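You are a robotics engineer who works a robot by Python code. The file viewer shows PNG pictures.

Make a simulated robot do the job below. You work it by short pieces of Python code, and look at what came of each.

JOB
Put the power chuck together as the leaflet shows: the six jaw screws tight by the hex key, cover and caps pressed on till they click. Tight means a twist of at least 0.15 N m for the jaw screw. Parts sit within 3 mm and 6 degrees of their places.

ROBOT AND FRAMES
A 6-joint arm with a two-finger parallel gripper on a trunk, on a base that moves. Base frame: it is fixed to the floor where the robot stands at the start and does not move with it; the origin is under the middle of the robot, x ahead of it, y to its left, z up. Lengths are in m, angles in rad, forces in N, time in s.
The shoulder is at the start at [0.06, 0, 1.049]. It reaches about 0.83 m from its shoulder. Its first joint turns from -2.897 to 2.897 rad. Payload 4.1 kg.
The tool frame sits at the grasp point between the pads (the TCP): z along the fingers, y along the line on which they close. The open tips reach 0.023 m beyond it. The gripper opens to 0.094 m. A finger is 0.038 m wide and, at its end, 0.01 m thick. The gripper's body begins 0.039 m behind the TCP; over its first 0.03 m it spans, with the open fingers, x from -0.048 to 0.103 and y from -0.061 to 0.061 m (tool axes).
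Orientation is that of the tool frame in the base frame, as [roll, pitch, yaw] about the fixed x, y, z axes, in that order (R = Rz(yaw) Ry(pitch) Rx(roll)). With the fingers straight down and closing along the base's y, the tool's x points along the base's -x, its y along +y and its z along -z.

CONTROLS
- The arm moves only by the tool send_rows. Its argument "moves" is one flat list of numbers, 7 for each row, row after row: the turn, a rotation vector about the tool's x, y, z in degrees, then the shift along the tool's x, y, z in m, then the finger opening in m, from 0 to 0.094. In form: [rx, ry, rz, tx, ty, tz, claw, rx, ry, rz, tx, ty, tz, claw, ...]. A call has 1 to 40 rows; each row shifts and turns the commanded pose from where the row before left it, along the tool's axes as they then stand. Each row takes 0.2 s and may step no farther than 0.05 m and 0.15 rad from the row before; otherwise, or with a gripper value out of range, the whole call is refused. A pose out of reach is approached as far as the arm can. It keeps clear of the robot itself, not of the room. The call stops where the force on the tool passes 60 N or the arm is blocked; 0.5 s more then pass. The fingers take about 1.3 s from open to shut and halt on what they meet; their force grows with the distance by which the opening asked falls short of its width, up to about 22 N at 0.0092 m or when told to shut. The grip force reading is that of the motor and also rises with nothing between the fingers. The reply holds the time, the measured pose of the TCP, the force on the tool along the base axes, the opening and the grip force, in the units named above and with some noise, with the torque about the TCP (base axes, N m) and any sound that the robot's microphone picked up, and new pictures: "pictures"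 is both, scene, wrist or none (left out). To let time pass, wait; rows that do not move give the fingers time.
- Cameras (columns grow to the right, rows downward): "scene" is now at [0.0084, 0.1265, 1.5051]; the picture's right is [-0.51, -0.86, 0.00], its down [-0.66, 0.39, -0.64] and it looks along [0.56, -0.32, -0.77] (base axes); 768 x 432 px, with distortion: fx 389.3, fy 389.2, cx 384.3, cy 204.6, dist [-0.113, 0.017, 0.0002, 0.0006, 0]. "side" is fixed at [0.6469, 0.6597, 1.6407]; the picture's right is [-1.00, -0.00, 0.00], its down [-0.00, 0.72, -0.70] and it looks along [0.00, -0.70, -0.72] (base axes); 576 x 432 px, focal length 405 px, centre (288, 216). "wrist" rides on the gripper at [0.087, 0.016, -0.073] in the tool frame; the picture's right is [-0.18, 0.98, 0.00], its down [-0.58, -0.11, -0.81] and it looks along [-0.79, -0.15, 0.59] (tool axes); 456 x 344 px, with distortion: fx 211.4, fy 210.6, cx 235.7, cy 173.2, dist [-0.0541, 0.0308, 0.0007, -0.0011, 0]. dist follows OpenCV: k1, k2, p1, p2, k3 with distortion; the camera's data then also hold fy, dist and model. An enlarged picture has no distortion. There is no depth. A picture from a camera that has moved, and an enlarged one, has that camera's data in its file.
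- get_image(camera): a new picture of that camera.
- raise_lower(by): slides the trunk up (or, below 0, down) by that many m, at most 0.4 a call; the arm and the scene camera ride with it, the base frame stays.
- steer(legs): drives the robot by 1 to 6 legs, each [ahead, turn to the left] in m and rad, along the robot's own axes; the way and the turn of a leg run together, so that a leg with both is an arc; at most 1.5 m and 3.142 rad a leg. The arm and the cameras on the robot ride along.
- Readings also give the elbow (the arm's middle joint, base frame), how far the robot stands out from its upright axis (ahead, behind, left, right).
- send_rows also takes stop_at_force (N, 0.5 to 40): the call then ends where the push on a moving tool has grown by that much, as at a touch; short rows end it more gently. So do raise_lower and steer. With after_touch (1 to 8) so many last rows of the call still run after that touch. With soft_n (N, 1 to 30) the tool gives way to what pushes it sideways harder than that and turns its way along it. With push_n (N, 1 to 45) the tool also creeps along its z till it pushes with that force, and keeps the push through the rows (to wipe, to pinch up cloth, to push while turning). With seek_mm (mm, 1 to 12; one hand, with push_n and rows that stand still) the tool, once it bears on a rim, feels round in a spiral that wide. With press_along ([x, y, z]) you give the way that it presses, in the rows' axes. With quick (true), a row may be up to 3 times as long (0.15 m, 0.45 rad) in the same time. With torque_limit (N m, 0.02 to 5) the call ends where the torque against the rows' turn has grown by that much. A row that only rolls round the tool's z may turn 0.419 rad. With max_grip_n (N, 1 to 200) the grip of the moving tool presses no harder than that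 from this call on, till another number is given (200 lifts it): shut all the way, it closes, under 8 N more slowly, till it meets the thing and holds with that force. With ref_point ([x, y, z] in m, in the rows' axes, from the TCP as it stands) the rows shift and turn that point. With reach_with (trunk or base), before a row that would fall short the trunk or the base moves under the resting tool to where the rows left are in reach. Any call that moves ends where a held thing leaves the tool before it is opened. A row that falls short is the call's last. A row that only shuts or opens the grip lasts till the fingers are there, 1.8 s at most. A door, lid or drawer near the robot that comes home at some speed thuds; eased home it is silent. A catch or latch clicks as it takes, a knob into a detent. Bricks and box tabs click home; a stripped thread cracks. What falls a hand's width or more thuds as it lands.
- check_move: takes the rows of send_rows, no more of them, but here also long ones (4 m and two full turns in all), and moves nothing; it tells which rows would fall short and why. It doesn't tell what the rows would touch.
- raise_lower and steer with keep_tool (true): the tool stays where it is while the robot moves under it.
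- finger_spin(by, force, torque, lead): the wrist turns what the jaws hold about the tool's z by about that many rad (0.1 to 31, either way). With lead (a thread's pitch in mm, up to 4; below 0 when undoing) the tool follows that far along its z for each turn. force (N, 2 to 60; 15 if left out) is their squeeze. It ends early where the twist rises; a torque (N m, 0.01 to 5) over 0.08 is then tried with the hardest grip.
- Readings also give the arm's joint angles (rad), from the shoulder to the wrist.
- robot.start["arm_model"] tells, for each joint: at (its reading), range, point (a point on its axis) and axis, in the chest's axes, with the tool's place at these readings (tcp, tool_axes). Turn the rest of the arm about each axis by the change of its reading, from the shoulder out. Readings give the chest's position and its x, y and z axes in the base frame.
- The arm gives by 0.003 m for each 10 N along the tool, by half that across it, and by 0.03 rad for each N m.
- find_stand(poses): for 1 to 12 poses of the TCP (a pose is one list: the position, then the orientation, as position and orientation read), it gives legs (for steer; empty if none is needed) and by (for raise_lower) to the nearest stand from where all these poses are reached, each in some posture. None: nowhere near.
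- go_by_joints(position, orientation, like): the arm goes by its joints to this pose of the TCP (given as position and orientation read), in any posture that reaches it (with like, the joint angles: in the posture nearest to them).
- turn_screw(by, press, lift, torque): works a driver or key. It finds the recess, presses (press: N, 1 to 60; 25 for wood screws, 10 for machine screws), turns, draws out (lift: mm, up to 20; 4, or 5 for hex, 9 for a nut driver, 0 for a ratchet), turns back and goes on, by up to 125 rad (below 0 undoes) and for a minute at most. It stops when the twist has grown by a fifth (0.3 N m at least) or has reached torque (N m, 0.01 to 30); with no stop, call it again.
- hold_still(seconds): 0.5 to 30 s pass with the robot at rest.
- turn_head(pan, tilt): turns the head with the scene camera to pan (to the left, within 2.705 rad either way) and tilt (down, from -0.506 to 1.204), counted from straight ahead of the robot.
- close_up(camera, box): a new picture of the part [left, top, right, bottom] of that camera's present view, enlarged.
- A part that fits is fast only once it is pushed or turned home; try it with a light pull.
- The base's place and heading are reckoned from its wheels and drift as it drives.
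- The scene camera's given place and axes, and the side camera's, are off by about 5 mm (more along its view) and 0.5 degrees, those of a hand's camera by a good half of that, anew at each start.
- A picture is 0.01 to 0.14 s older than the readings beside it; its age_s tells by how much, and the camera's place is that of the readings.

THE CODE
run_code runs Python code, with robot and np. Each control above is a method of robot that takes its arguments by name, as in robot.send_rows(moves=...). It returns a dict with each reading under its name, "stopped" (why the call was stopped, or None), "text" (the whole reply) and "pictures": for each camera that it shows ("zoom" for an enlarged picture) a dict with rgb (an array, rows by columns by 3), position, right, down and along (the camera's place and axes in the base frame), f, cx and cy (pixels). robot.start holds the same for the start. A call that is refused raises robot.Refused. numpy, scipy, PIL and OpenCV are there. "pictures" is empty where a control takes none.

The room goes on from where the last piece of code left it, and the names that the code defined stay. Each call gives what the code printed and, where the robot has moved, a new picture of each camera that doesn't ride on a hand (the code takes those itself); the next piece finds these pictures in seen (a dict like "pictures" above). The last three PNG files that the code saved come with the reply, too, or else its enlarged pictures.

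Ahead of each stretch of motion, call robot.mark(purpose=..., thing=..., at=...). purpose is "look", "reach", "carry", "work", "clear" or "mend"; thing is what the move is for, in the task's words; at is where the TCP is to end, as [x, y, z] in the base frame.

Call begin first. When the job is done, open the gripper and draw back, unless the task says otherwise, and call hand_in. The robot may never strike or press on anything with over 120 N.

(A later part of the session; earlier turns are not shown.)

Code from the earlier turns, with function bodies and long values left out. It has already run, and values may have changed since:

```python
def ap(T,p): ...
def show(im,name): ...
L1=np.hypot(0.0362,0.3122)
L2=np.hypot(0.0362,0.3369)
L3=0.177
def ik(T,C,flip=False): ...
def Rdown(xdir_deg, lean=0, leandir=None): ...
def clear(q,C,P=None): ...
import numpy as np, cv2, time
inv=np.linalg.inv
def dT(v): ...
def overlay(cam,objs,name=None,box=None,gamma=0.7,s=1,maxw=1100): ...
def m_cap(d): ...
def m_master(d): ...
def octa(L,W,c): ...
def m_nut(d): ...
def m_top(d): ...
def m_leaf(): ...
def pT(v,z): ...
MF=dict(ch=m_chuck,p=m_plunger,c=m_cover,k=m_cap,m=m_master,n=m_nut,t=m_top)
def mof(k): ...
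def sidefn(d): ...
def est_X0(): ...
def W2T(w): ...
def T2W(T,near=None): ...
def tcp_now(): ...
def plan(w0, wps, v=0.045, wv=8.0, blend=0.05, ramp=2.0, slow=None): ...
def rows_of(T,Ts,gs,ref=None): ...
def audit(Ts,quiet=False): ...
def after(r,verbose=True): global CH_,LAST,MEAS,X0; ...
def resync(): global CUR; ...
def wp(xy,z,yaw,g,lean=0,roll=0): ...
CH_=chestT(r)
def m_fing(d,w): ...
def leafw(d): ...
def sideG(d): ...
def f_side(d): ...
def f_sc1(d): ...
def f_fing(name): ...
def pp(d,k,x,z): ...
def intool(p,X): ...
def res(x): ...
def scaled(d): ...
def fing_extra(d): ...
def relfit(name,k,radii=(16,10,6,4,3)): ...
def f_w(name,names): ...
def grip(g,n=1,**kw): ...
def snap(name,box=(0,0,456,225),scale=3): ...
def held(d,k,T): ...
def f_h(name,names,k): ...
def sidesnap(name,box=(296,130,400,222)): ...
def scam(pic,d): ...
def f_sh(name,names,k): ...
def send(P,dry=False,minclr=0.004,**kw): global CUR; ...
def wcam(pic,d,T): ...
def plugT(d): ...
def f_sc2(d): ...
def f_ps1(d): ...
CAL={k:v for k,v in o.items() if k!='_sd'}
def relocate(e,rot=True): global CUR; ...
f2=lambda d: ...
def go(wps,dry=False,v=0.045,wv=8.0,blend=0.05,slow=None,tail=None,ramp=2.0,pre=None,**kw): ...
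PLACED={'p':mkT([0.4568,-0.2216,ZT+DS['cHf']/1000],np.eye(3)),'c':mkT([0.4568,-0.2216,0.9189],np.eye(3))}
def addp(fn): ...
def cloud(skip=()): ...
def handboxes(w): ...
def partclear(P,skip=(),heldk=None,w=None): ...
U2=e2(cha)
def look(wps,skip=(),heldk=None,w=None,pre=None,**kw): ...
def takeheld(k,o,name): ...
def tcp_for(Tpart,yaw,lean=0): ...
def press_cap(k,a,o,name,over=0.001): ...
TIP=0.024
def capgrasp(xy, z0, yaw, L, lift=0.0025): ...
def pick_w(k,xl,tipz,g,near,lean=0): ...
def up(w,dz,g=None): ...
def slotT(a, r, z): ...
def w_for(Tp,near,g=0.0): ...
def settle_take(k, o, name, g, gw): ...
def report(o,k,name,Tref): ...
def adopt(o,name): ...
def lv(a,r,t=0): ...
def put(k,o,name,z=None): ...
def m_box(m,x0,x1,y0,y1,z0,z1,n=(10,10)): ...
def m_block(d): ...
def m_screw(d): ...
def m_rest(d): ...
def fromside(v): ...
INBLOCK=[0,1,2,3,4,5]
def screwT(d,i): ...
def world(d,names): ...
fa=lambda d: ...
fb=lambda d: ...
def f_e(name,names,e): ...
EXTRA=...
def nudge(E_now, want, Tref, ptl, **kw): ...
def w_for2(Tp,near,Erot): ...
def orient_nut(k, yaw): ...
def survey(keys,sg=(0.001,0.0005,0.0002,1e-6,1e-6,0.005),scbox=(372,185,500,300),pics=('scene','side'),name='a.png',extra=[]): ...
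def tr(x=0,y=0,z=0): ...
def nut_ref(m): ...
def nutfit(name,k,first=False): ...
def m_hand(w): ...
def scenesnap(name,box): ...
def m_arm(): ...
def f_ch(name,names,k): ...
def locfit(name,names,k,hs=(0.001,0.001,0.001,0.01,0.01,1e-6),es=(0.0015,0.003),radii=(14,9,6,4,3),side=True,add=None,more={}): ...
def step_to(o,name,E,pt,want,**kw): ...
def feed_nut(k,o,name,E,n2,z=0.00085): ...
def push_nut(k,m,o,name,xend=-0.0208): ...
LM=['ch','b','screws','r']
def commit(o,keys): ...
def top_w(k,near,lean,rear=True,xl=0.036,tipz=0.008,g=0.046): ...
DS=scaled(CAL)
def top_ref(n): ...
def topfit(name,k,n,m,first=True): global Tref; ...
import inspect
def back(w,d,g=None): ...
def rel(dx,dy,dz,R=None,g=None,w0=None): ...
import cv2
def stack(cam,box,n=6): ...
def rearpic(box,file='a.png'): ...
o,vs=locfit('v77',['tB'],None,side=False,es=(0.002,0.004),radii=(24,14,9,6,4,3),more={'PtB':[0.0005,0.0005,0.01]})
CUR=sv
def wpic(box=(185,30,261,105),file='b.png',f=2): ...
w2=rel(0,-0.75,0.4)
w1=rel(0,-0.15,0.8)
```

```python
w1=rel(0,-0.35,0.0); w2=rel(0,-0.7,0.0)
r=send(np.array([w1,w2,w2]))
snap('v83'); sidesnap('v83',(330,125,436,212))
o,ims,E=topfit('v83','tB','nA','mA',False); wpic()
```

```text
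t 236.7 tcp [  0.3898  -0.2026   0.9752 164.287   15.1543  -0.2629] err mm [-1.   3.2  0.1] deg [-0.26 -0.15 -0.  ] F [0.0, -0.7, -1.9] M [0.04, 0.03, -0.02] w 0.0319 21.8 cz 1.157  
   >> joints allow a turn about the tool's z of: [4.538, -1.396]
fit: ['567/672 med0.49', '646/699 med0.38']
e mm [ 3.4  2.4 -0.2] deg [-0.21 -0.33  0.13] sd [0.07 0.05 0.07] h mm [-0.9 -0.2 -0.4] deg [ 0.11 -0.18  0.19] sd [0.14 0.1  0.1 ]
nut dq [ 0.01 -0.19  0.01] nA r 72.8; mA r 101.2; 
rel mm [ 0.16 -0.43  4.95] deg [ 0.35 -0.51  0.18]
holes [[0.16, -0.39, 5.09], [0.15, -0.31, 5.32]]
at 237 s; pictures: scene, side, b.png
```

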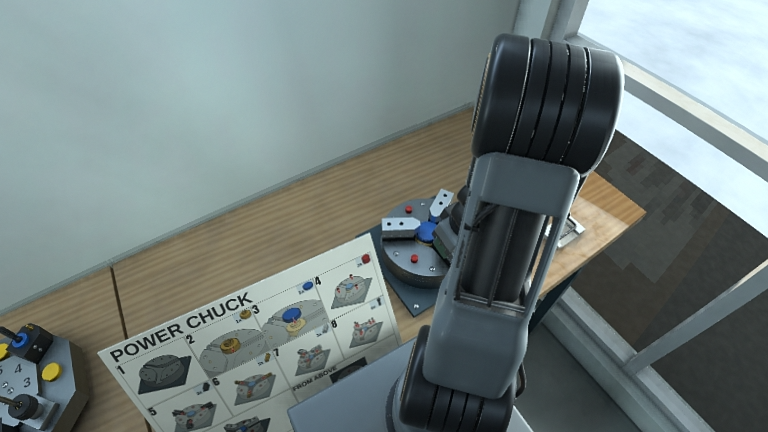

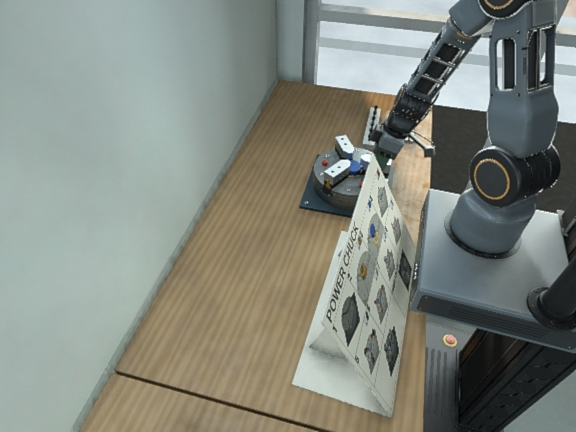

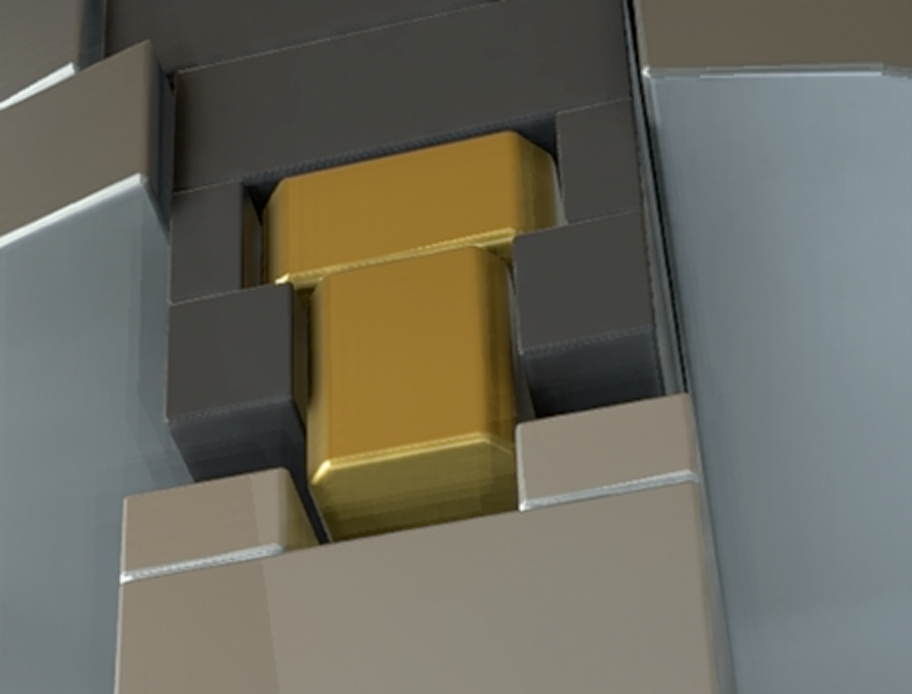

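```python
w1=rel(0,0,-2.5); w2=rel(-0.1,0,-5.2)
r=send(np.array([w1,w2,w2,w2]))
snap('v84'); sidesnap('v84',(330,125,436,212))
o,ims,E=topfit('v84','tB','nA','mA',False); wpic()
```

```text
t 237.6 tcp [  0.3898  -0.2031   0.9728 164.309   15.0405  -0.2756] err mm [-0.9  2.7  2.9] deg [-0.28 -0.04 -0.02] F [0.3, 0.6, 0.8] M [0.01, 0.05, -0.04] w 0.0319 22.1 cz 1.1571  
   >> mean force: [-0.33, 0.14, -0.01] | joints allow a turn about the tool's z of: [4.538, -1.396]
fit: ['569/679 med0.49', '651/700 med0.39']
e mm [ 2.9  2.3 -0.9] deg [-0.13 -0.28  0.13] sd [0.07 0.05 0.07] h mm [-0.9 -0.2 -0.4] deg [ 0.11 -0.19  0.2 ] sd [0.14 0.1  0.11]
nut dq [-0.03 -0.09  0.01] nA r 72.8; mA r 101.1; 
rel mm [ 0.4  -0.45  0.59] deg [ 0.27 -0.46  0.16]
holes [[0.4, -0.41, 0.71], [0.4, -0.34, 0.93]]
at 238 s; pictures: scene, side, b.png
```

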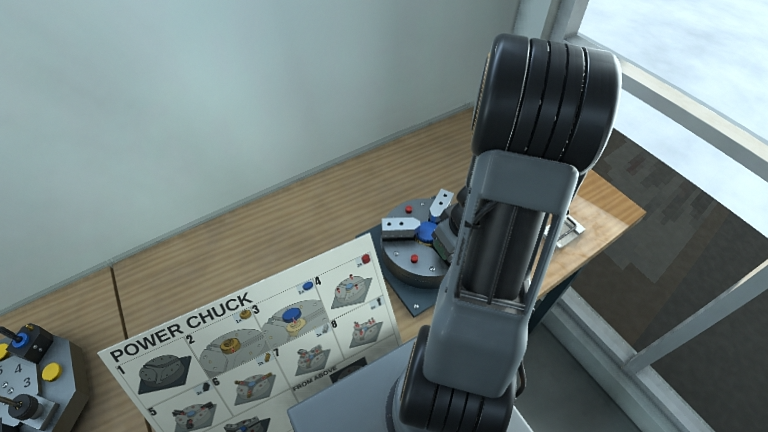

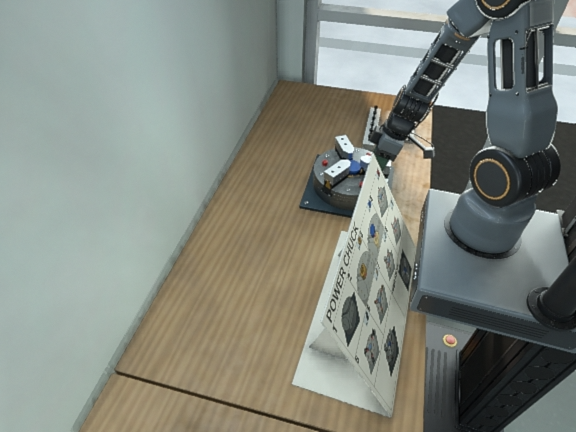

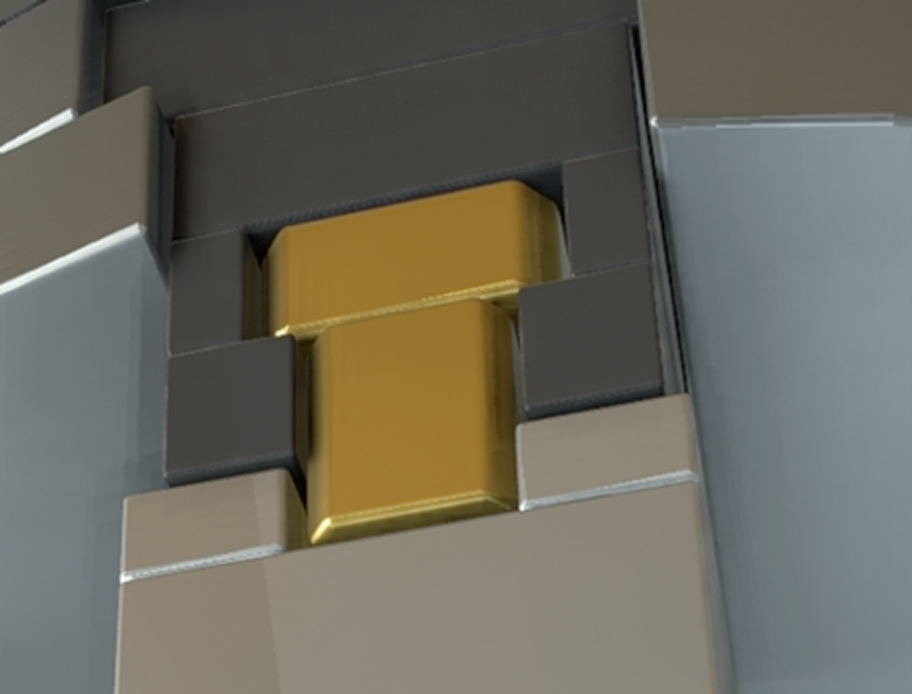

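```python
CAL['h']=o['h']; put('tB',o,'v84')
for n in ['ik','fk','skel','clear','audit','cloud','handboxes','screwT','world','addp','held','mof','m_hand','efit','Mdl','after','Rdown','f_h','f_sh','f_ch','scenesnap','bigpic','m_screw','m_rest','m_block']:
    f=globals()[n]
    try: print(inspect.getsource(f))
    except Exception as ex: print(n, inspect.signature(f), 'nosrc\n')
print(robot.start['arm_model']); print(LAST['joint angles'],LAST['trunk travel left (down, up)'],LAST['stands out'],LAST['chest position'])
```

```text
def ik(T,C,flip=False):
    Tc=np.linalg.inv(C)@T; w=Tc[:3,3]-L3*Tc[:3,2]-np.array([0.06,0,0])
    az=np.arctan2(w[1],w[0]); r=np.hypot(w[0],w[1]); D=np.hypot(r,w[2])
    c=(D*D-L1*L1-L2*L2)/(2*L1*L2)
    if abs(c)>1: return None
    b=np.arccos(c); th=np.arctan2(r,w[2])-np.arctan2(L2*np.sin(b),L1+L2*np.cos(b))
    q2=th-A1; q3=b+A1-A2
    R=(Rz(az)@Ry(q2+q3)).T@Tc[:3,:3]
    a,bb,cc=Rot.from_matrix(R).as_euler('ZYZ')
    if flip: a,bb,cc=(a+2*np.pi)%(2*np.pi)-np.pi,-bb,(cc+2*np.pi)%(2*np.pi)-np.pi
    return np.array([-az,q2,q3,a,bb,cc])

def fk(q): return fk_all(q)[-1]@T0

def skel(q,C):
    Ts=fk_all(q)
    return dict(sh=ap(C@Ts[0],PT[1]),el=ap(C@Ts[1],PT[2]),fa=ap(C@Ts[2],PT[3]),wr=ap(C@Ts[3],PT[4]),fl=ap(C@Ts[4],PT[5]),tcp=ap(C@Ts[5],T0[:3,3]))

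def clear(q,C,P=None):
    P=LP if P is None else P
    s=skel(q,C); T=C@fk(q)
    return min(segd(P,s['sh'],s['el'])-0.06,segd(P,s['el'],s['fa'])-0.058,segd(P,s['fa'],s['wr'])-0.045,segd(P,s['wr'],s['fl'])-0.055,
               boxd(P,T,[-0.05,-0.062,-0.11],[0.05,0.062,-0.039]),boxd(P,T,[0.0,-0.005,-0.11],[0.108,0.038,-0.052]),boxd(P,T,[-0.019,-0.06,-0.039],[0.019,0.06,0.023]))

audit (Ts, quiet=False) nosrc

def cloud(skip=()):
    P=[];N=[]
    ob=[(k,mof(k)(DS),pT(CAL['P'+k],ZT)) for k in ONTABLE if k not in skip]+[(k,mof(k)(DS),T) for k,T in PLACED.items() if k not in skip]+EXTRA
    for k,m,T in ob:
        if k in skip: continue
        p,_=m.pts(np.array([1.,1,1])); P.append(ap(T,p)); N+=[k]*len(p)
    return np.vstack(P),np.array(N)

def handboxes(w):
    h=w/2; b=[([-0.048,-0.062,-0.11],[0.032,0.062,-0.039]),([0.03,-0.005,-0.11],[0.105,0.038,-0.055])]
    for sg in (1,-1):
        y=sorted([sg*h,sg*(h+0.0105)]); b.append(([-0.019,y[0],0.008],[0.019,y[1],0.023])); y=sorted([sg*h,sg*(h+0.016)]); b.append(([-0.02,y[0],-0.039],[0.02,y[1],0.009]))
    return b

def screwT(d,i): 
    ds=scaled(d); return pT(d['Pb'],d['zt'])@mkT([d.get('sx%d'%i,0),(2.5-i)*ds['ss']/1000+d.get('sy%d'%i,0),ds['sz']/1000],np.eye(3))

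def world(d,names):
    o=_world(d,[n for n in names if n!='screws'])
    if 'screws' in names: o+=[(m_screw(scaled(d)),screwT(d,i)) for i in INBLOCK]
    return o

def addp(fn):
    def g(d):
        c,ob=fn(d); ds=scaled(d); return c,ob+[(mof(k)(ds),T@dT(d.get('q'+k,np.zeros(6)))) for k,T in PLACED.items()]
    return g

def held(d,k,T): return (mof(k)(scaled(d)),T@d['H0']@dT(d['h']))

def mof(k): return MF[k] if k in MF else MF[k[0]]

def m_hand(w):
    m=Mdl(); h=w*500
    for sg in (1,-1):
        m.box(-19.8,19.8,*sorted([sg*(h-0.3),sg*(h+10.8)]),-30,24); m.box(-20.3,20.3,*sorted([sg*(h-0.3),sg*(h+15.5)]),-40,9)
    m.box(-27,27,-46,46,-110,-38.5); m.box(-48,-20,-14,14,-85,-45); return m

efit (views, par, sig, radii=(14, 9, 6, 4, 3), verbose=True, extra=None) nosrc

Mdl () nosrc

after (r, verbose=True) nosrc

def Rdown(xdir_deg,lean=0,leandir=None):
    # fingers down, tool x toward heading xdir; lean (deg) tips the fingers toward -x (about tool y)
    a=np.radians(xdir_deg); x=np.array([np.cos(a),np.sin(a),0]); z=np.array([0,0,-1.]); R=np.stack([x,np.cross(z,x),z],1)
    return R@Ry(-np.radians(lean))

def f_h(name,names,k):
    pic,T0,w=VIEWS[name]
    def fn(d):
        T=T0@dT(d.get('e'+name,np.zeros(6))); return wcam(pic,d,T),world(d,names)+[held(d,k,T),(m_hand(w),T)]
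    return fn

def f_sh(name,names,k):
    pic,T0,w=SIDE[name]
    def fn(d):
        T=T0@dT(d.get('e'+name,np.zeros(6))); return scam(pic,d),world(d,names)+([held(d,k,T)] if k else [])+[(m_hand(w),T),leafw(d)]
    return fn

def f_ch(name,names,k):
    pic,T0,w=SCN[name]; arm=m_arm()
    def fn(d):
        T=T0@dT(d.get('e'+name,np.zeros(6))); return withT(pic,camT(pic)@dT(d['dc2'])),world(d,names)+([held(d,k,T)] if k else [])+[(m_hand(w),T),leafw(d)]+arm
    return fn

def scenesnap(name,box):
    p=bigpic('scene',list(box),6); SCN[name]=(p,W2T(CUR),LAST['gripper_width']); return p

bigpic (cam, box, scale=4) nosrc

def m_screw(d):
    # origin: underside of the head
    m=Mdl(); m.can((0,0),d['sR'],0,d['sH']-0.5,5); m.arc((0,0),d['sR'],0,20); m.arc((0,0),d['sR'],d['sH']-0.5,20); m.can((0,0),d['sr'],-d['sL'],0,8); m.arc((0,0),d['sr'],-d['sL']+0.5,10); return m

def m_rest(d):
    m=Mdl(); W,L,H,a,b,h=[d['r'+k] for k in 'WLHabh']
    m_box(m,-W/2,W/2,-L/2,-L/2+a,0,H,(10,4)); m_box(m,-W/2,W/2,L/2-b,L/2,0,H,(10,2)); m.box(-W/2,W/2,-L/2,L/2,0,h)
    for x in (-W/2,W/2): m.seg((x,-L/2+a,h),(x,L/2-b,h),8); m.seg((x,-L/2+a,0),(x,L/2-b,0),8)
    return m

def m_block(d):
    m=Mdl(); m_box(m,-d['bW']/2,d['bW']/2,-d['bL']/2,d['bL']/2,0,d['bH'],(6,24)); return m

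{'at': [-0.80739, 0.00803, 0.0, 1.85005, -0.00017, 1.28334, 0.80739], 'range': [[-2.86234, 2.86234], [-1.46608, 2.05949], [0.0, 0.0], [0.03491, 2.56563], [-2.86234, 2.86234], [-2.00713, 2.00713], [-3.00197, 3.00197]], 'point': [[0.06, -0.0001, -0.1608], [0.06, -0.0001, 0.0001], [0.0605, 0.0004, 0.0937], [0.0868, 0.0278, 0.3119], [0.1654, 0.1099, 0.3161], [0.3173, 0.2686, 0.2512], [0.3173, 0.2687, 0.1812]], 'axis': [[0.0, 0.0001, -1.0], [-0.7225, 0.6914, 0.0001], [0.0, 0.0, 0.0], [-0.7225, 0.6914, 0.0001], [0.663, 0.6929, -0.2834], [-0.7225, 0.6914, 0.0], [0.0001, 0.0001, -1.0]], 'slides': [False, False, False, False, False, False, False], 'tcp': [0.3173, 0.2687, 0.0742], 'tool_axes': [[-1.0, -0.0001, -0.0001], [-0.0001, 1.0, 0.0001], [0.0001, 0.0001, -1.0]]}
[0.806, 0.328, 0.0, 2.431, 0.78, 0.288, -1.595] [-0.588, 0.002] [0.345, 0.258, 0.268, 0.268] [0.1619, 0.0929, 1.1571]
at 238 s; pictures: none, as the robot has not moved
```

```python
LO=np.array([-2.862,-1.466,0.035,-2.862,-2.007,-3.0]); HI=np.array([2.862,2.059,2.566,2.862,2.007,3.0])
print(L1,L2,L3,CH_[:3,3])
def marg(w,C=None):
    C=CH_ if C is None else C
    q=ik(W2T(w),C)
    if q is None: return None
    return np.minimum(q-LO,HI-q).round(2), q.round(2), round(clear(q,C),3)
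sh=ap(CH_,[0.06,0,0])
for i in range(6):
    T=screwT(CAL,i); X=T[:3,3]; az=np.degrees(np.arctan2(*(X[:2]-sh[:2])[::-1]))
    for lean in (0,10,20):
        R=Rdown(az+180,lean); c=X+[0,0,0.001]-R@np.array([0,0,TIP])
        print(i,X.round(3),round(az),lean,marg(wp(c,c[2],az+180,0.02,lean)),marg(wp(c,c[2]+0.04,az+180,0.02,lean)) is not None)
HOLES={}
for k in ('tC','tA','tB'):
    for j,x in enumerate((DS['th1'],DS['th2'])):
        X=ap(PLACED[k],[x/1000,0,DS['tH']/1000]); HOLES[k,j]=X
        print(k,j,X.round(4),marg(wp(X,X[2]+0.033,180,0.02)),marg(wp(X,X[2]+0.1,180,0.02)))
print(CAL['Pr'],CAL['Pb'],U2)
```

```text
0.3142917116310896 0.33883926868059433 0.177 [0.1619 0.0929 1.1571]
0 [ 0.366 -0.425  0.882] -74 0 (array([1.9 , 1.13, 1.07, 2.86, 1.29, 3.  ]), array([ 0.96,  0.93,  1.5 ,  0.  ,  0.71, -0.  ]), np.float64(0.174)) True
0 [ 0.366 -0.425  0.882] -74 10 (array([1.9 , 1.2 , 0.9 , 2.86, 1.56, 3.  ]), array([ 0.96,  0.86,  1.66,  0.  ,  0.45, -0.  ]), np.float64(0.179)) True
0 [ 0.366 -0.425  0.882] -74 20 (array([1.9 , 1.25, 0.76, 2.86, 1.83, 3.  ]), array([ 0.96,  0.81,  1.81, -0.  ,  0.17,  0.  ]), np.float64(0.182)) True
1 [ 0.356 -0.459  0.882] -76 0 (array([1.86, 1.05, 1.24, 2.86, 1.21, 3.  ]), array([ 1.  ,  1.01,  1.33,  0.  ,  0.8 , -0.  ]), np.float64(0.172)) True
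1 [ 0.356 -0.459  0.882] -76 10 (array([1.86, 1.13, 1.05, 2.86, 1.48, 3.  ]), array([ 1.  ,  0.93,  1.52,  0.  ,  0.52, -0.  ]), np.float64(0.177)) True
1 [ 0.356 -0.459  0.882] -76 20 (array([1.86, 1.19, 0.9 , 2.86, 1.76, 3.  ]), array([ 1.  ,  0.87,  1.67,  0.  ,  0.25, -0.  ]), np.float64(0.18)) True
2 [ 0.346 -0.494  0.882] -77 0 (array([1.83, 0.95, 1.1 , 2.86, 1.1 , 3.  ]), array([1.03, 1.11, 1.13, 0.  , 0.9 , 0.  ]), np.float64(0.169)) True
2 [ 0.346 -0.494  0.882] -77 10 (array([1.83, 1.05, 1.22, 2.86, 1.4 , 3.  ]), array([ 1.03,  1.01,  1.35, -0.  ,  0.61,  0.  ]), np.float64(0.175)) True
2 [ 0.346 -0.494  0.882] -77 20 (array([1.83, 1.12, 1.05, 2.86, 1.68, 3.  ]), array([ 1.03,  0.94,  1.52, -0.  ,  0.33,  0.  ]), np.float64(0.179)) True
3 [ 0.337 -0.529  0.882] -79 0 (array([1.81, 0.83, 0.84, 2.86, 0.98, 3.  ]), array([1.06, 1.23, 0.88, 0.  , 1.03, 0.  ]), np.float64(0.164)) True
3 [ 0.337 -0.529  0.882] -79 10 (array([1.81, 0.96, 1.12, 2.86, 1.29, 3.  ]), array([ 1.06,  1.1 ,  1.15, -0.  ,  0.71,  0.  ]), np.float64(0.172)) True
3 [ 0.337 -0.529  0.882] -79 20 (array([1.81, 1.04, 1.21, 2.86, 1.59, 3.  ]), array([ 1.06,  1.02,  1.35, -0.  ,  0.42,  0.  ]), np.float64(0.176)) True
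4 [ 0.327 -0.563  0.882] -80 0 (array([1.78, 0.58, 0.37, 2.86, 0.74, 3.  ]), array([ 1.08,  1.47,  0.4 ,  0.  ,  1.26, -0.  ]), np.float64(0.152)) True
4 [ 0.327 -0.563  0.882] -80 10 (array([1.78, 0.83, 0.86, 2.86, 1.17, 3.  ]), array([ 1.08,  1.23,  0.9 ,  0.  ,  0.84, -0.  ]), np.float64(0.167)) True
4 [ 0.327 -0.563  0.882] -80 20 (array([1.78, 0.94, 1.12, 2.86, 1.49, 3.  ]), array([ 1.08,  1.12,  1.15, -0.  ,  0.52,  0.  ]), np.float64(0.173)) True
5 [ 0.317 -0.598  0.882] -82 0 None False
5 [ 0.317 -0.598  0.882] -82 10 (array([1.76, 0.61, 0.42, 2.86, 0.95, 3.  ]), array([ 1.1 ,  1.45,  0.46,  0.  ,  1.06, -0.  ]), np.float64(0.156)) True
5 [ 0.317 -0.598  0.882] -82 20 (array([1.76, 0.82, 0.86, 2.86, 1.36, 3.  ]), array([ 1.1 ,  1.24,  0.9 ,  0.  ,  0.65, -0.  ]), np.float64(0.168)) True
tC 0 [ 0.4761 -0.3044  0.9617] (array([2.21, 1.47, 0.75, 2.86, 1.27, 2.03]), array([ 0.65,  0.59,  1.81, -0.  ,  0.74, -0.97]), np.float64(0.182)) (array([2.21, 1.6 , 0.78, 2.86, 1.11, 2.03]), array([ 0.65,  0.46,  1.78, -0.  ,  0.9 , -0.97]), np.float64(0.189))
tC 1 [ 0.47   -0.2791  0.9617] (array([2.23, 1.53, 0.65, 2.86, 1.31, 2.05]), array([ 0.63,  0.53,  1.91,  0.  ,  0.69, -0.95]), np.float64(0.179)) (array([2.23, 1.66, 0.68, 2.86, 1.15, 2.05]), array([ 0.63,  0.4 ,  1.88,  0.  ,  0.86, -0.95]), np.float64(0.179))
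tA 0 [ 0.518  -0.16    0.9621] (array([2.52, 1.65, 0.44, 2.86, 1.4 , 2.34]), array([ 0.34,  0.41,  2.12,  0.  ,  0.61, -0.66]), np.float64(0.061)) (array([2.52, 1.72, 0.47, 2.86, 1.21, 2.34]), array([ 0.34,  0.26,  2.09,  0.  ,  0.79, -0.66]), np.float64(0.061))
tA 1 [ 0.4993 -0.1781  0.962 ] (array([2.45, 1.65, 0.43, 2.86, 1.41, 2.27]), array([ 0.41,  0.41,  2.13, -0.  ,  0.6 , -0.73]), np.float64(0.079)) (array([2.45, 1.72, 0.46, 2.86, 1.22, 2.27]), array([ 0.41,  0.25,  2.1 ,  0.  ,  0.79, -0.73]), np.float64(0.078))
tB 0 [ 0.3734 -0.1985  0.9614] (array([2.13, 1.74, 0.2 , 2.86, 1.5 , 1.95]), array([ 0.73,  0.27,  2.37,  0.  ,  0.51, -1.05]), np.float64(0.105)) (array([2.13, 1.55, 0.24, 2.86, 1.28, 1.95]), array([ 0.73,  0.08,  2.33,  0.  ,  0.73, -1.05]), np.float64(0.104))
tB 1 [ 0.3984 -0.2056  0.9614] (array([2.18, 1.75, 0.27, 2.86, 1.47, 2.  ]), array([ 0.68,  0.31,  2.3 ,  0.  ,  0.53, -1.  ]), np.float64(0.106)) (array([2.18, 1.6 , 0.3 , 2.86, 1.26, 2.  ]), array([ 0.68,  0.13,  2.26,  0.  ,  0.74, -1.  ]), np.float64(0.106))
[ 0.2335 -0.4888 -0.2775] [ 0.3415 -0.5114 -0.279 ] [ 0.9613 -0.2756]
at 238 s; pictures: none, as the robot has not moved
```

```python
relocate(o['ev84'],rot=False)
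print(MF.keys(),[e[0] for e in EXTRA],INBLOCK)
MF['s']=m_screw
VB=np.degrees(CAL['Pb'][2])+90   # heading of +v
def screw_w(i,yaw,lean,d=None,g=0.024):
    X=screwT(CAL if d is None else d,i)[:3,3]; R=Rdown(yaw,lean)
    c=X+[0,0,0.004]-R@np.array([0,0,TIP-0.005+0.019*abs(np.sin(np.radians(lean)))*0.6])
    return np.array(wp(c,c[2],yaw,g,lean))
def tang(X):
    d=X[:2]-sh[:2]; d/=np.linalg.norm(d); return np.array([-d[1],d[0],0.])   # anticlockwise about the shoulder
g=screw_w(0,VB+180,0); hov=up(g,0.013,0.024); hov[:3]+=0.002*tang(g)
wps=[up(CUR,0.05,0.044), np.r_[0.372,-0.36,1.0,240,3,0,0.026], up(hov,0.03,0.024), hov]
P=look(wps,skip=('tB',),blend=0.05,pre=0.044,wv=12); print(P.round(3))
```

```text
dict_keys(['ch', 'p', 'c', 'k', 'm', 'n', 't', 'b', 's', 'r']) ['b', 'r', 'ch', 's0', 's1', 's2', 's3', 's4', 's5'] [0, 1, 2, 3, 4, 5]
rows 12 leaf clr 0.116 joint margin [1.9  1.15 0.13 2.16 1.21 0.43] max dq 0.19
parts ((0.0067, 's0', 2, 11), 0.35)
[[  0.388  -0.203   0.981 164.285  15.      0.      0.044]
 [  0.388  -0.207   1.011 166.428  14.66    0.      0.043]
 [  0.386  -0.23    1.017 177.56   12.896   0.      0.041]
 [  0.383  -0.253   1.014 188.692  11.132   0.      0.038]
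 [  0.381  -0.277   1.011 199.824   9.367   0.      0.036]
 [  0.378  -0.3     1.008 210.957   7.603   0.      0.033]
 [  0.376  -0.323   1.005 222.089   5.839   0.      0.03 ]
 [  0.373  -0.347   1.001 233.218   4.057   0.      0.028]
 [  0.371  -0.379   0.984 243.963   2.125   0.      0.025]
 [  0.369  -0.411   0.956 251.218   0.599   0.      0.024]
 [  0.368  -0.424   0.928 254.016   0.      0.      0.024]
 [  0.368  -0.424   0.918 254.016   0.      0.      0.024]]
at 238 s; pictures: none, as the robot has not moved
```

```python
robot.mark(purpose='reach',thing='jaw screw',at=list(g[:3]))
r=go(wps,blend=0.05,pre=0.044,wv=12)
snap('v85'); sidesnap('v85',(350,95,430,175))
i=0
for j in range(6):
    CAL.setdefault('sx%d'%j,np.zeros(1)[0]); CAL.setdefault('sy%d'%j,0.0)
o,vs=locfit('v85',LM,None,es=(0.002,0.004),radii=(20,12,8,5,4,3),more={'qtB':[0.001,0.0005,0.0005,0.01,0.01,0.005]})
show(overlay(*vs[0][1](o),maxw=1300),'a.png'); show(overlay(*vs[1][1](o),maxw=800),'b.png')
print({k:CAL[k] for k in CAL if k[:2] in('sx','sy')})
```

```text
rows 13 leaf clr 0.116 joint margin [1.9  1.15 0.13 2.08 1.21 0.43] max dq 0.19
Traceback (most recent call last):
  File "code146", line 2, in <module>
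    r=go(wps,blend=0.05,pre=0.044,wv=12)
  File "code44", line 8, in go
    return send(P,dry,**kw)
  File "code35", line 10, in send
    Q=np.vstack([CUR,P[i:i+40]]); mv=rows_of(W2T(CUR),Ts[i:i+40],P[i:i+40,6]); r=robot.send_rows(moves=mv,**kw); CUR=np.array(Q[-1])
                                                                                 ~~~~~~~~~~~~~~~^^^^^^^^^^^^^^^
Refused: row 4 steps farther than a row can; nothing moved
at 238 s; pictures: scene, side
```

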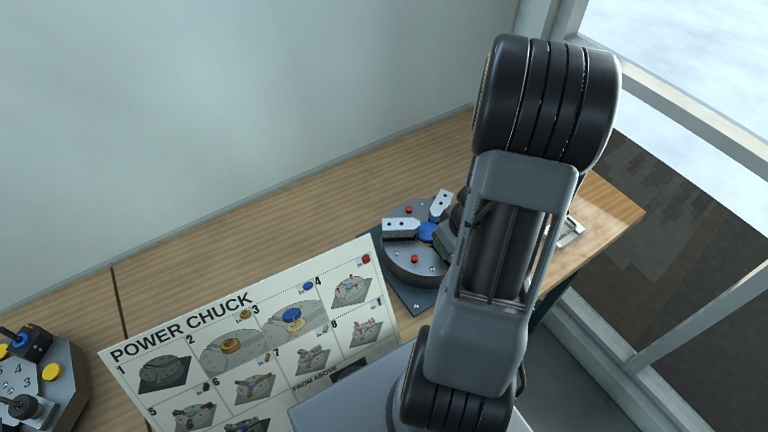

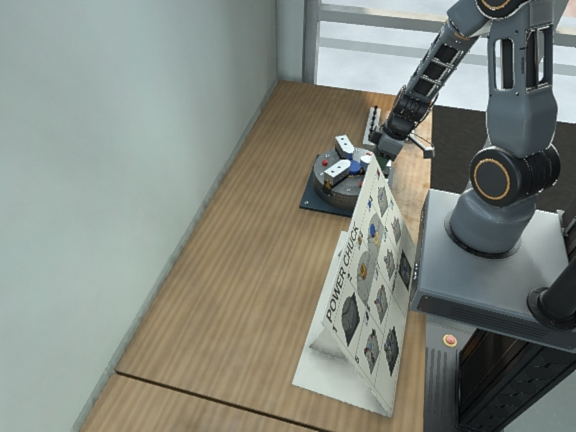

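```python
robot.mark(purpose='reach',thing='jaw screw',at=list(g[:3]))
r=go(wps,blend=0.05,pre=0.044,wv=8.2)
snap('v85'); sidesnap('v85',(350,95,430,175))
o,vs=locfit('v85',LM,None,es=(0.002,0.004),radii=(20,12,8,5,4,3),more={'qtB':[0.001,0.0005,0.0005,0.01,0.01,0.005]})
show(overlay(*vs[0][1](o),maxw=1300),'a.png'); show(overlay(*vs[1][1](o),maxw=800),'b.png')
print({k:CAL[k] for k in CAL if k[:2] in('sx','sy')}, (o['qtB']*1000).round(2))
```

```text
rows 16 leaf clr 0.116 joint margin [1.9  1.15 0.13 2.08 1.21 0.43] max dq 0.18
t 241.7 tcp [  0.3727  -0.4265   0.9185 254.119    0.1299  -0.1334] err mm [ 4.4 -2.2  0.6] deg [-0.13 -0.13 -0.1 ] F [0.0, 0.5, 0.1] M [0.02, 0.03, 0.01] w 0.0242 0.1 cz 1.157  
   >> joints allow a turn about the tool's z of: [5.585, -0.349]
fit: ['104/130 med0.53', '451/487 med0.32']
e mm [ 2.2 -2.5  0.8] deg [-0.01  0.02 -0.14] sd [0.11 0.11 0.22] 
{} [-0.15 -0.14  0.26 -1.93 -1.47 -0.37]
at 242 s; pictures: scene, side, a.png, b.png
```

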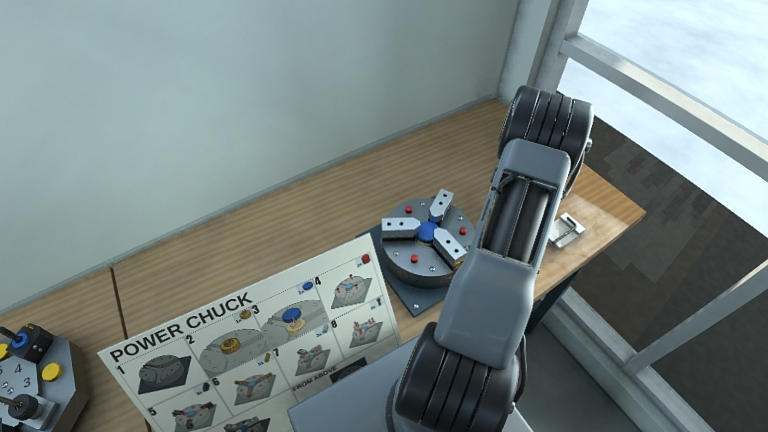

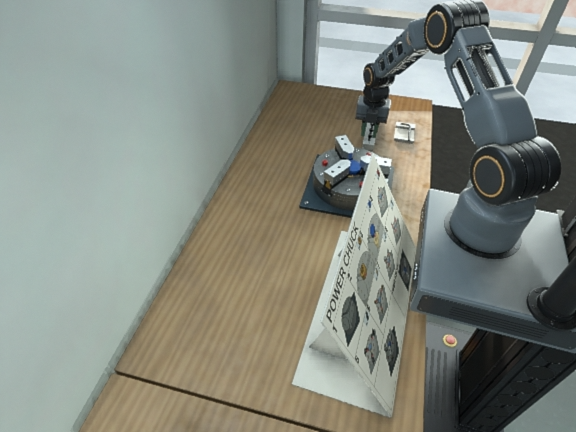

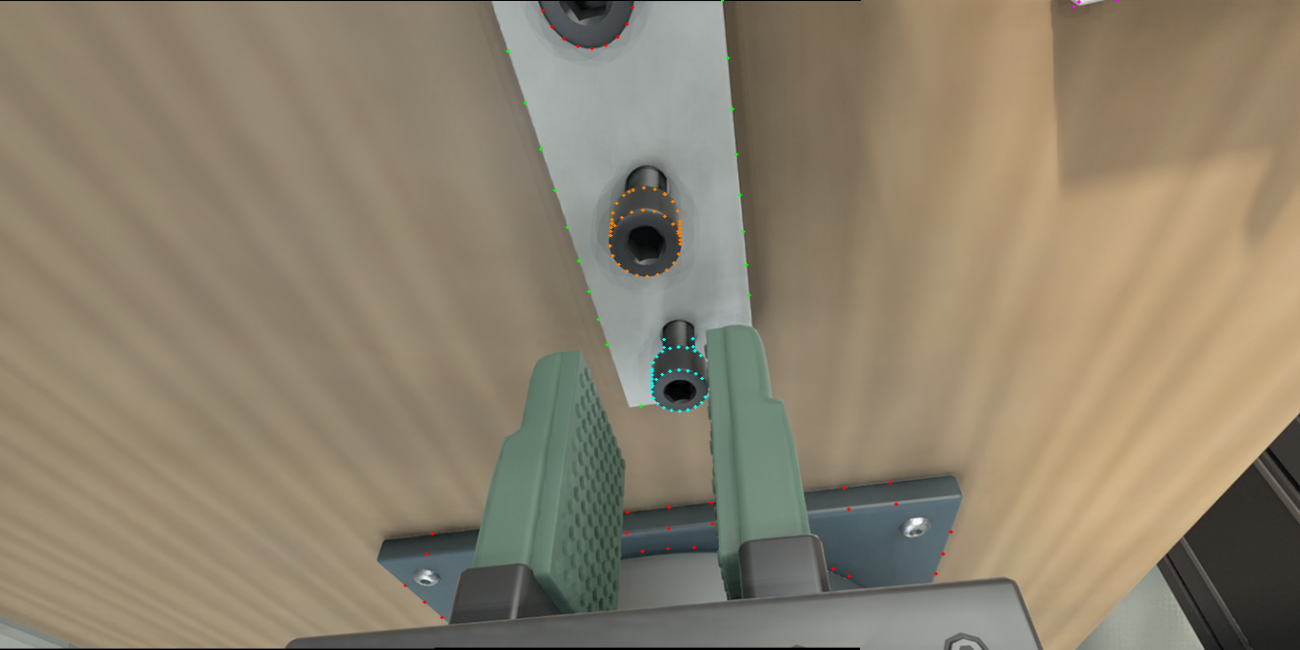

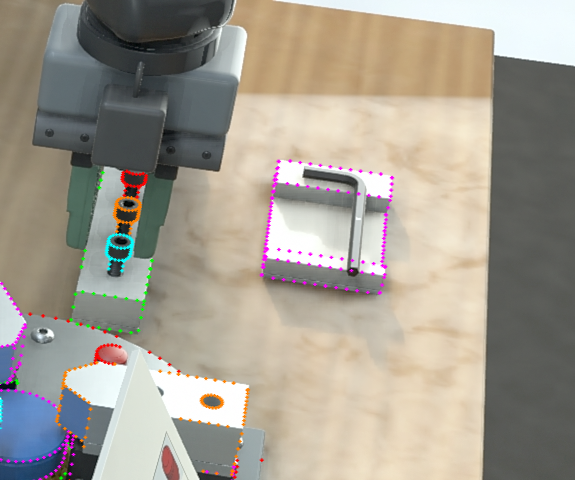

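```python
commit(o,['tB'])
def screwfit(name,i,side=True):
    CAL.setdefault('sx%d'%i,0.0); CAL.setdefault('sy%d'%i,0.0)
    o,vs=locfit(name,LM,None,es=(0.002,0.004),radii=(20,12,8,5,4,3),side=side,more={'sx%d'%i:0.0005,'sy%d'%i:0.0005})
    print('screw off',np.round(np.array([o['sx%d'%i],o['sy%d'%i]]).ravel()*1000,2)); return o,vs
o,vs=screwfit('v85',0)
def hole(k,j): return ap(PLACED[k],[(DS['th1'],DS['th2'])[j]/1000,0,DS['tH']/1000])
def take_screw(i,o,name,yaw,lean):
    relocate(o['e'+name],rot=False); g=screw_w(i,yaw,lean,o); w=np.array(g,float); w[6]=0.019; w[3:6]=CUR[3:6]
    CAL['H0']=inv(W2T(w))@screwT(o,i); CAL['h']=np.zeros(6); INBLOCK.remove(i)
    EXTRA[:]=[e for e in EXTRA if e[0]!='s%d'%i]; return w
def screw_over(X,yaw,lean,dz,g=0.0):
    # hand pose that puts the tip of the held screw dz above X
    R=Rdown(yaw,lean); H=CAL['H0']@dT(CAL['h']); c=np.array(X)+[0,0,dz]-R@ap(H,[0,0,-DS['sL']/1000]); return np.array(wp(c,c[2],yaw,g,lean))
w=take_screw(0,o,'v85',VB+180,0); print(CUR,w,CAL['H0'][:3,3])
X=hole('tC',1); yawi=275
hov=screw_over(X,yawi,0,0.009); hov[:3]-=0.003*tang(X)
wps=[up(w,0.025,0.0),up(w,0.11,0.0),up(hov,0.012,0.0),hov]
sv=CUR.copy(); CUR=np.r_[w[:6],0.0]
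P=look(wps,heldk='sw0',w=0.013,blend=0.05); CUR=sv; print(P.round(3))
```

```text
tB r 100.5; 
fit: ['108/131 med0.56', '451/487 med0.32']
e mm [ 2.2 -2.6  0.9] deg [-0.02  0.02 -0.1 ] sd [0.12 0.12 0.26] 
screw off [ 0.07 -0.09]
[  0.3701  -0.4271   0.9169 254.0162   0.       0.       0.024 ] [  0.3664  -0.425    0.9048 254.0162   0.       0.       0.019 ] [0.    0.    0.023]
rows 9 leaf clr 0.175 joint margin [1.9  1.15 0.66 2.86 1.13 0.38] max dq 0.10
parts ((0.0095, 'tC', 6, 8), 0.286)
[[  0.366  -0.425   0.915 254.016   0.      0.      0.   ]
 [  0.366  -0.425   0.945 254.016   0.      0.      0.   ]
 [  0.367  -0.424   0.985 254.148   0.      0.      0.   ]
 [  0.38   -0.405   1.015 256.92    0.      0.      0.   ]
 [  0.403  -0.373   1.022 261.604   0.      0.      0.   ]
 [  0.426  -0.34    1.027 266.348   0.      0.      0.   ]
 [  0.449  -0.308   1.032 271.092   0.      0.      0.   ]
 [  0.466  -0.283   1.032 274.657   0.      0.      0.   ]
 [  0.468  -0.281   1.024 275.      0.      0.      0.   ]]
at 242 s; pictures: none, as the robot has not moved
```

```python
robot.mark(purpose='reach',thing='jaw screw',at=list(w[:3]))
r=go([w],tail=[0.0],max_grip_n=200)
assert 0.010<LAST['gripper_width']<0.014
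wps=[up(w,0.025,0.0),up(w,0.12,0.0),up(hov,0.016,0.0),hov]
robot.mark(purpose='carry',thing='jaw screw',at=list(hov[:3]-[0,0,0.03]))
r=go(wps,blend=0.05)
snap('v86'); sidesnap('v86',(296,115,400,200))
def insfit(name,k,t,j,first=True,side=True):
    o,vs=locfit(name,LM,k,hs=(0.0007,0.0002,0.0007,0.005,0.01,1e-6),radii=(24,14,9,6,4,3) if first else (14,9,6,4,3),es=(0.002,0.004),side=side,more={'q'+t:[0.0004,0.0003,0.0002,0.002,0.002,0.003]})
    commit(o,[t]); Th=held(o,k,W2T(CUR)@dT(o['e'+name]))[1]; tip=ap(Th,[0,0,-DS['sL']/1000]); d=tip-hole(t,j)
    tg=tang(tip); rad=np.array([tg[1],-tg[0],0])
    print('tip-hole mm',(d*1000).round(2),'tang %.2f rad %.2f'%(d@tg*1000,d@rad*1000),'tilt',np.degrees(Th[:2,2]).round(2))
    return o,vs,d
o,vs,d=insfit('v86','sw0','tC',1)
show(overlay(*vs[0][1](o),maxw=1300),'a.png'); show(overlay(*vs[1][1](o),maxw=800),'b.png')
```

```text
t 242.6 tcp [  0.3693  -0.4241   0.9067 254.0651   0.0909  -0.1613] err mm [3.  0.9 1.9] deg [-0.16 -0.09 -0.05] F [-0.3, 0.3, 1.1] M [0.03, -0.01, 0.03] w 0.0124 22.0 cz 1.157  
   >> joints allow a turn about the tool's z of: [5.585, -0.349]
rows 9 leaf clr 0.175 joint margin [1.9  1.15 0.66 2.86 1.11 0.38] max dq 0.11
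t 244.9 tcp [  0.4679  -0.2798   1.0255 274.9581   0.0236   0.279 ] err mm [0.4 1.1 1.7] deg [ 0.28 -0.02  0.04] F [0.7, 0.5, 0.0] M [0.0, 0.01, 0.0] w 0.0123 21.7 cz 1.157  
   >> joints allow a turn about the tool's z of: [5.585, -0.349]
fit: ['596/663 med0.51', '1041/1105 med0.36']
e mm [-0.7  0.8 -0.4] deg [ 0.32 -0.11  0.01] sd [0.14 0.11 0.11] h mm [ 0.3 -0.1 -0.8] deg [-0.03  0.17  0.  ] sd [0.13 0.15 0.18]
tC r 100.4; 
tip-hole mm [-2.81 -1.21  8.62] tang -2.99 rad -0.63 tilt [-0.14 -0.1 ]
at 245 s; pictures: scene, side, a.png, b.png
```

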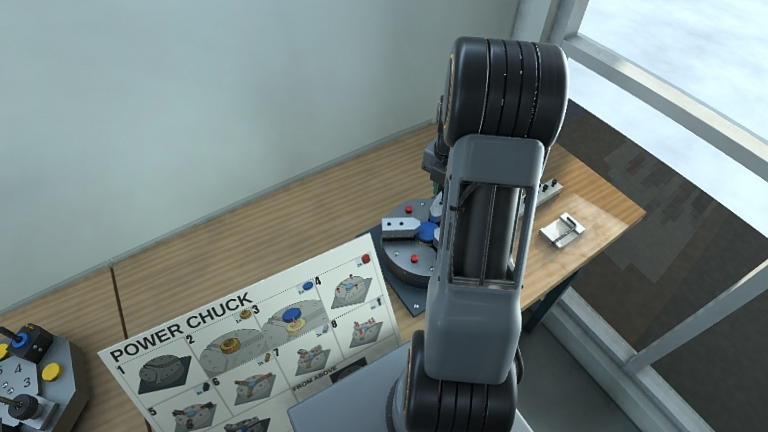

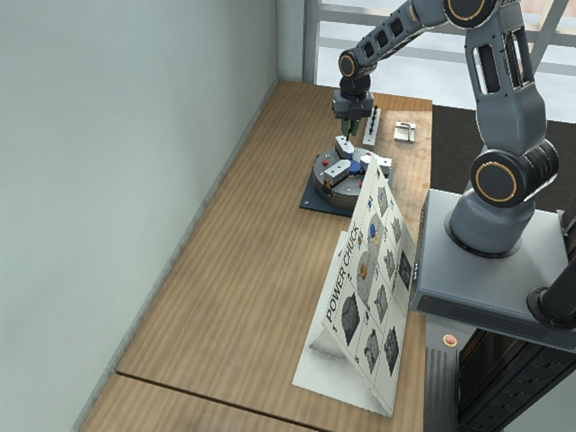

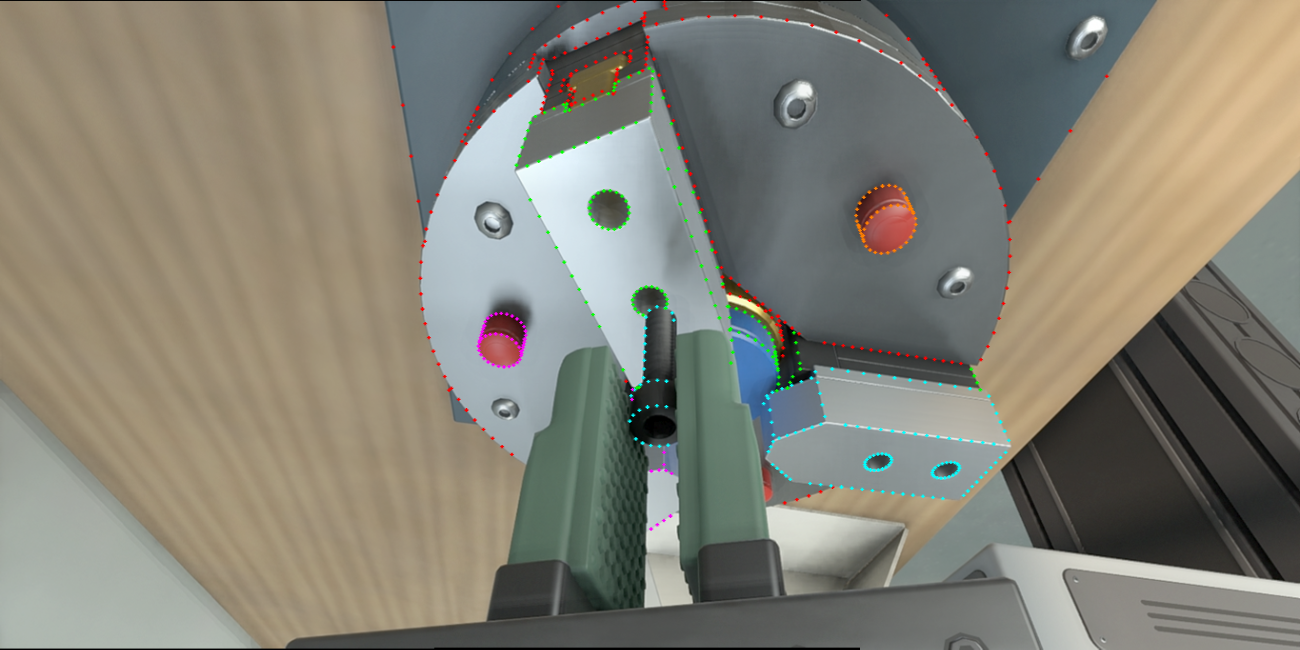

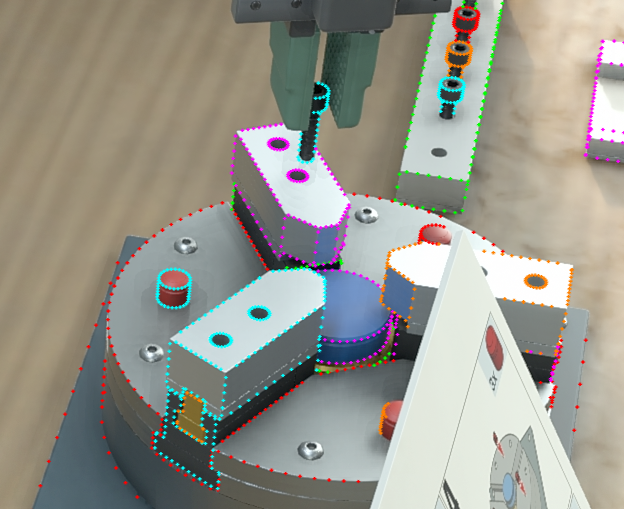

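```python
CAL['h']=o['h']
w=CUR.copy(); w[:3]+=np.array([0,0,0.002])-d
r=go([w],v=0.02)
snap('v87'); sidesnap('v87',(296,115,400,200))
o,vs,d=insfit('v87','sw0','tC',1,False)
show(overlay(*vs[0][1](o),box=[560,230,800,500],s=3),'a.png'); show(overlay(*vs[1][1](o),box=[200,60,400,260],s=3),'b.png')
```

```text
t 245.3 tcp [  0.4718  -0.2789   1.0202 275.0086   0.0423   0.1505] err mm [1.5 0.8 3. ] deg [ 0.15 -0.04 -0.01] F [0.1, -0.6, -0.3] M [0.0, -0.02, 0.0] w 0.0123 22.2 cz 1.157  
   >> joints allow a turn about the tool's z of: [5.585, -0.349]
fit: ['623/680 med0.51', '1033/1094 med0.36']
e mm [-0.4  0.4 -0.8] deg [ 0.35 -0.01  0.07] sd [0.13 0.1  0.1 ] h mm [ 0.4 -0.2 -0.8] deg [ 0.03  0.27 -0.  ] sd [0.12 0.15 0.18]
tC r 100.4; 
tip-hole mm [ 0.45 -0.47  2.43] tang 0.10 rad 0.64 tilt [-0.08 -0.05]
at 245 s; pictures: scene, side, a.png, b.png
```

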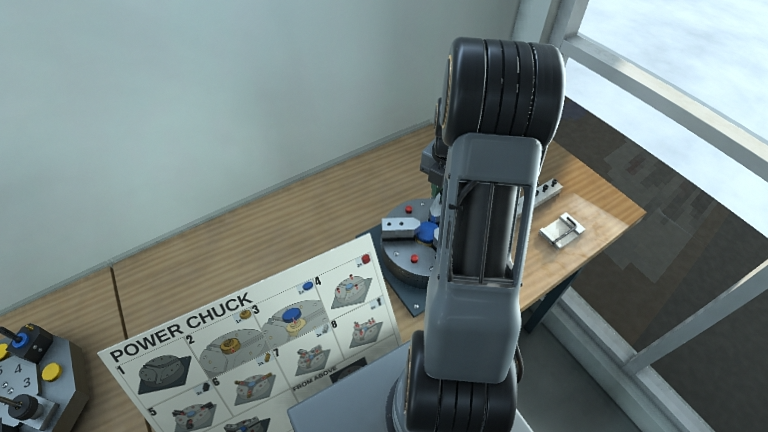

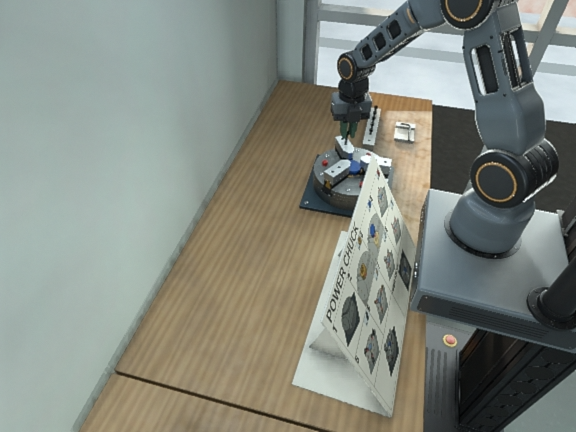

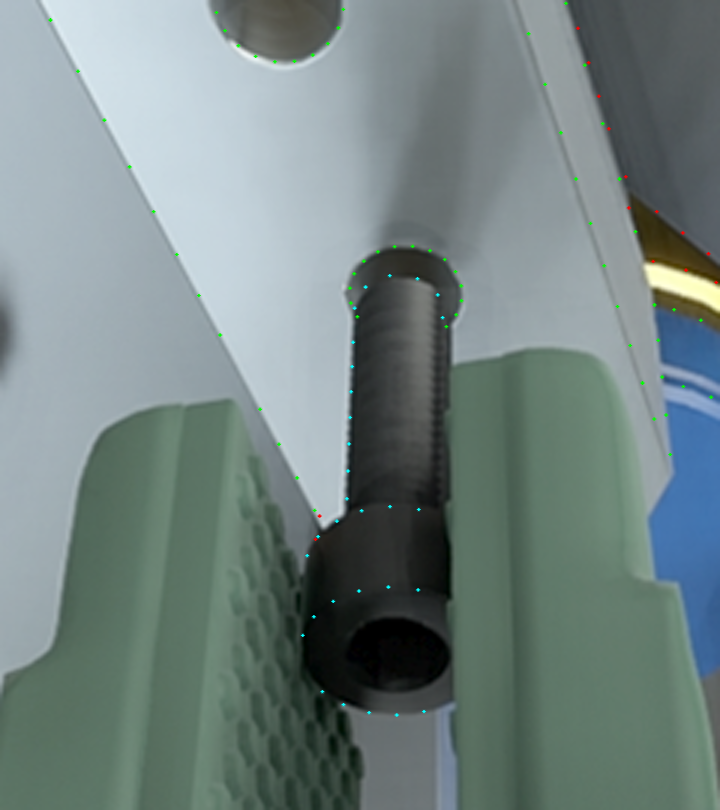

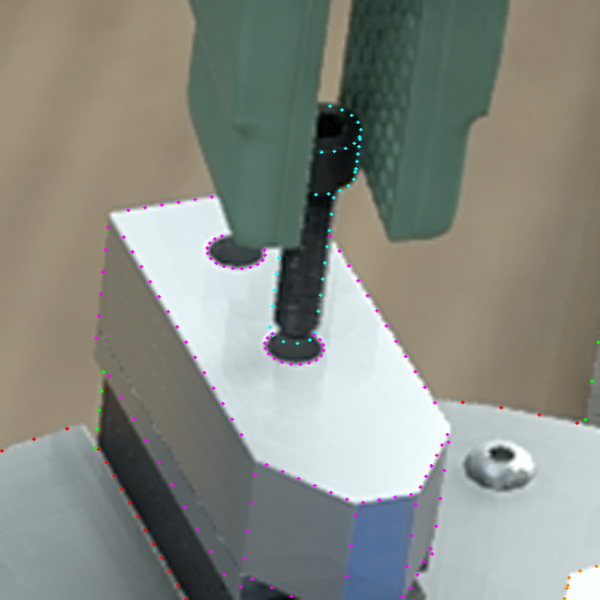

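```python
CAL['h']=o['h']
w1=CUR.copy(); w1[:3]+=np.array([0,0,0.0003])-d
w2=up(w1,-0.026,0.0); z0=w1[2]
P=np.array([w1,up(w1,-0.003,0.0)]+[up(w1,-0.003-0.0046*k,0.0) for k in range(1,6)])
r=send(P,stop_at_force=4); print(r['stopped'],(CUR[2]-z0)*1000)
snap('v88'); sidesnap('v88',(296,115,400,200))
o,vs,d=insfit('v88','sw0','tC',1,True)
show(overlay(*vs[0][1](o),box=[560,230,800,500],s=3),'a.png'); show(overlay(*vs[1][1](o),box=[200,60,400,260],s=3),'b.png')
```

```text
t 247.2 tcp [  0.4695  -0.2768   0.9918 274.9783   0.1276   0.2598] err mm [-0.4  2.4  2.7] deg [ 0.26 -0.13  0.02] F [0.6, -0.2, -1.0] M [0.02, -0.02, 0.0] w 0.0124 22.3 cz 1.157  
   >> joints allow a turn about the tool's z of: [5.585, -0.349]
None -26.00000000000002
fit: ['557/647 med0.63', '967/1032 med0.35']
e mm [-0.5  1.2 -1.4] deg [ 0.36 -0.04  0.04] sd [0.09 0.08 0.09] h mm [ 0.5 -0.2 -1. ] deg [ 0.03  0.28 -0.  ] sd [0.17 0.15 0.19]
tC r 100.4; 
tip-hole mm [ -0.08   0.2  -25.38] tang 0.05 rad -0.21 tilt [-0.07 -0.07]
at 247 s; pictures: scene, side, a.png, b.png
```

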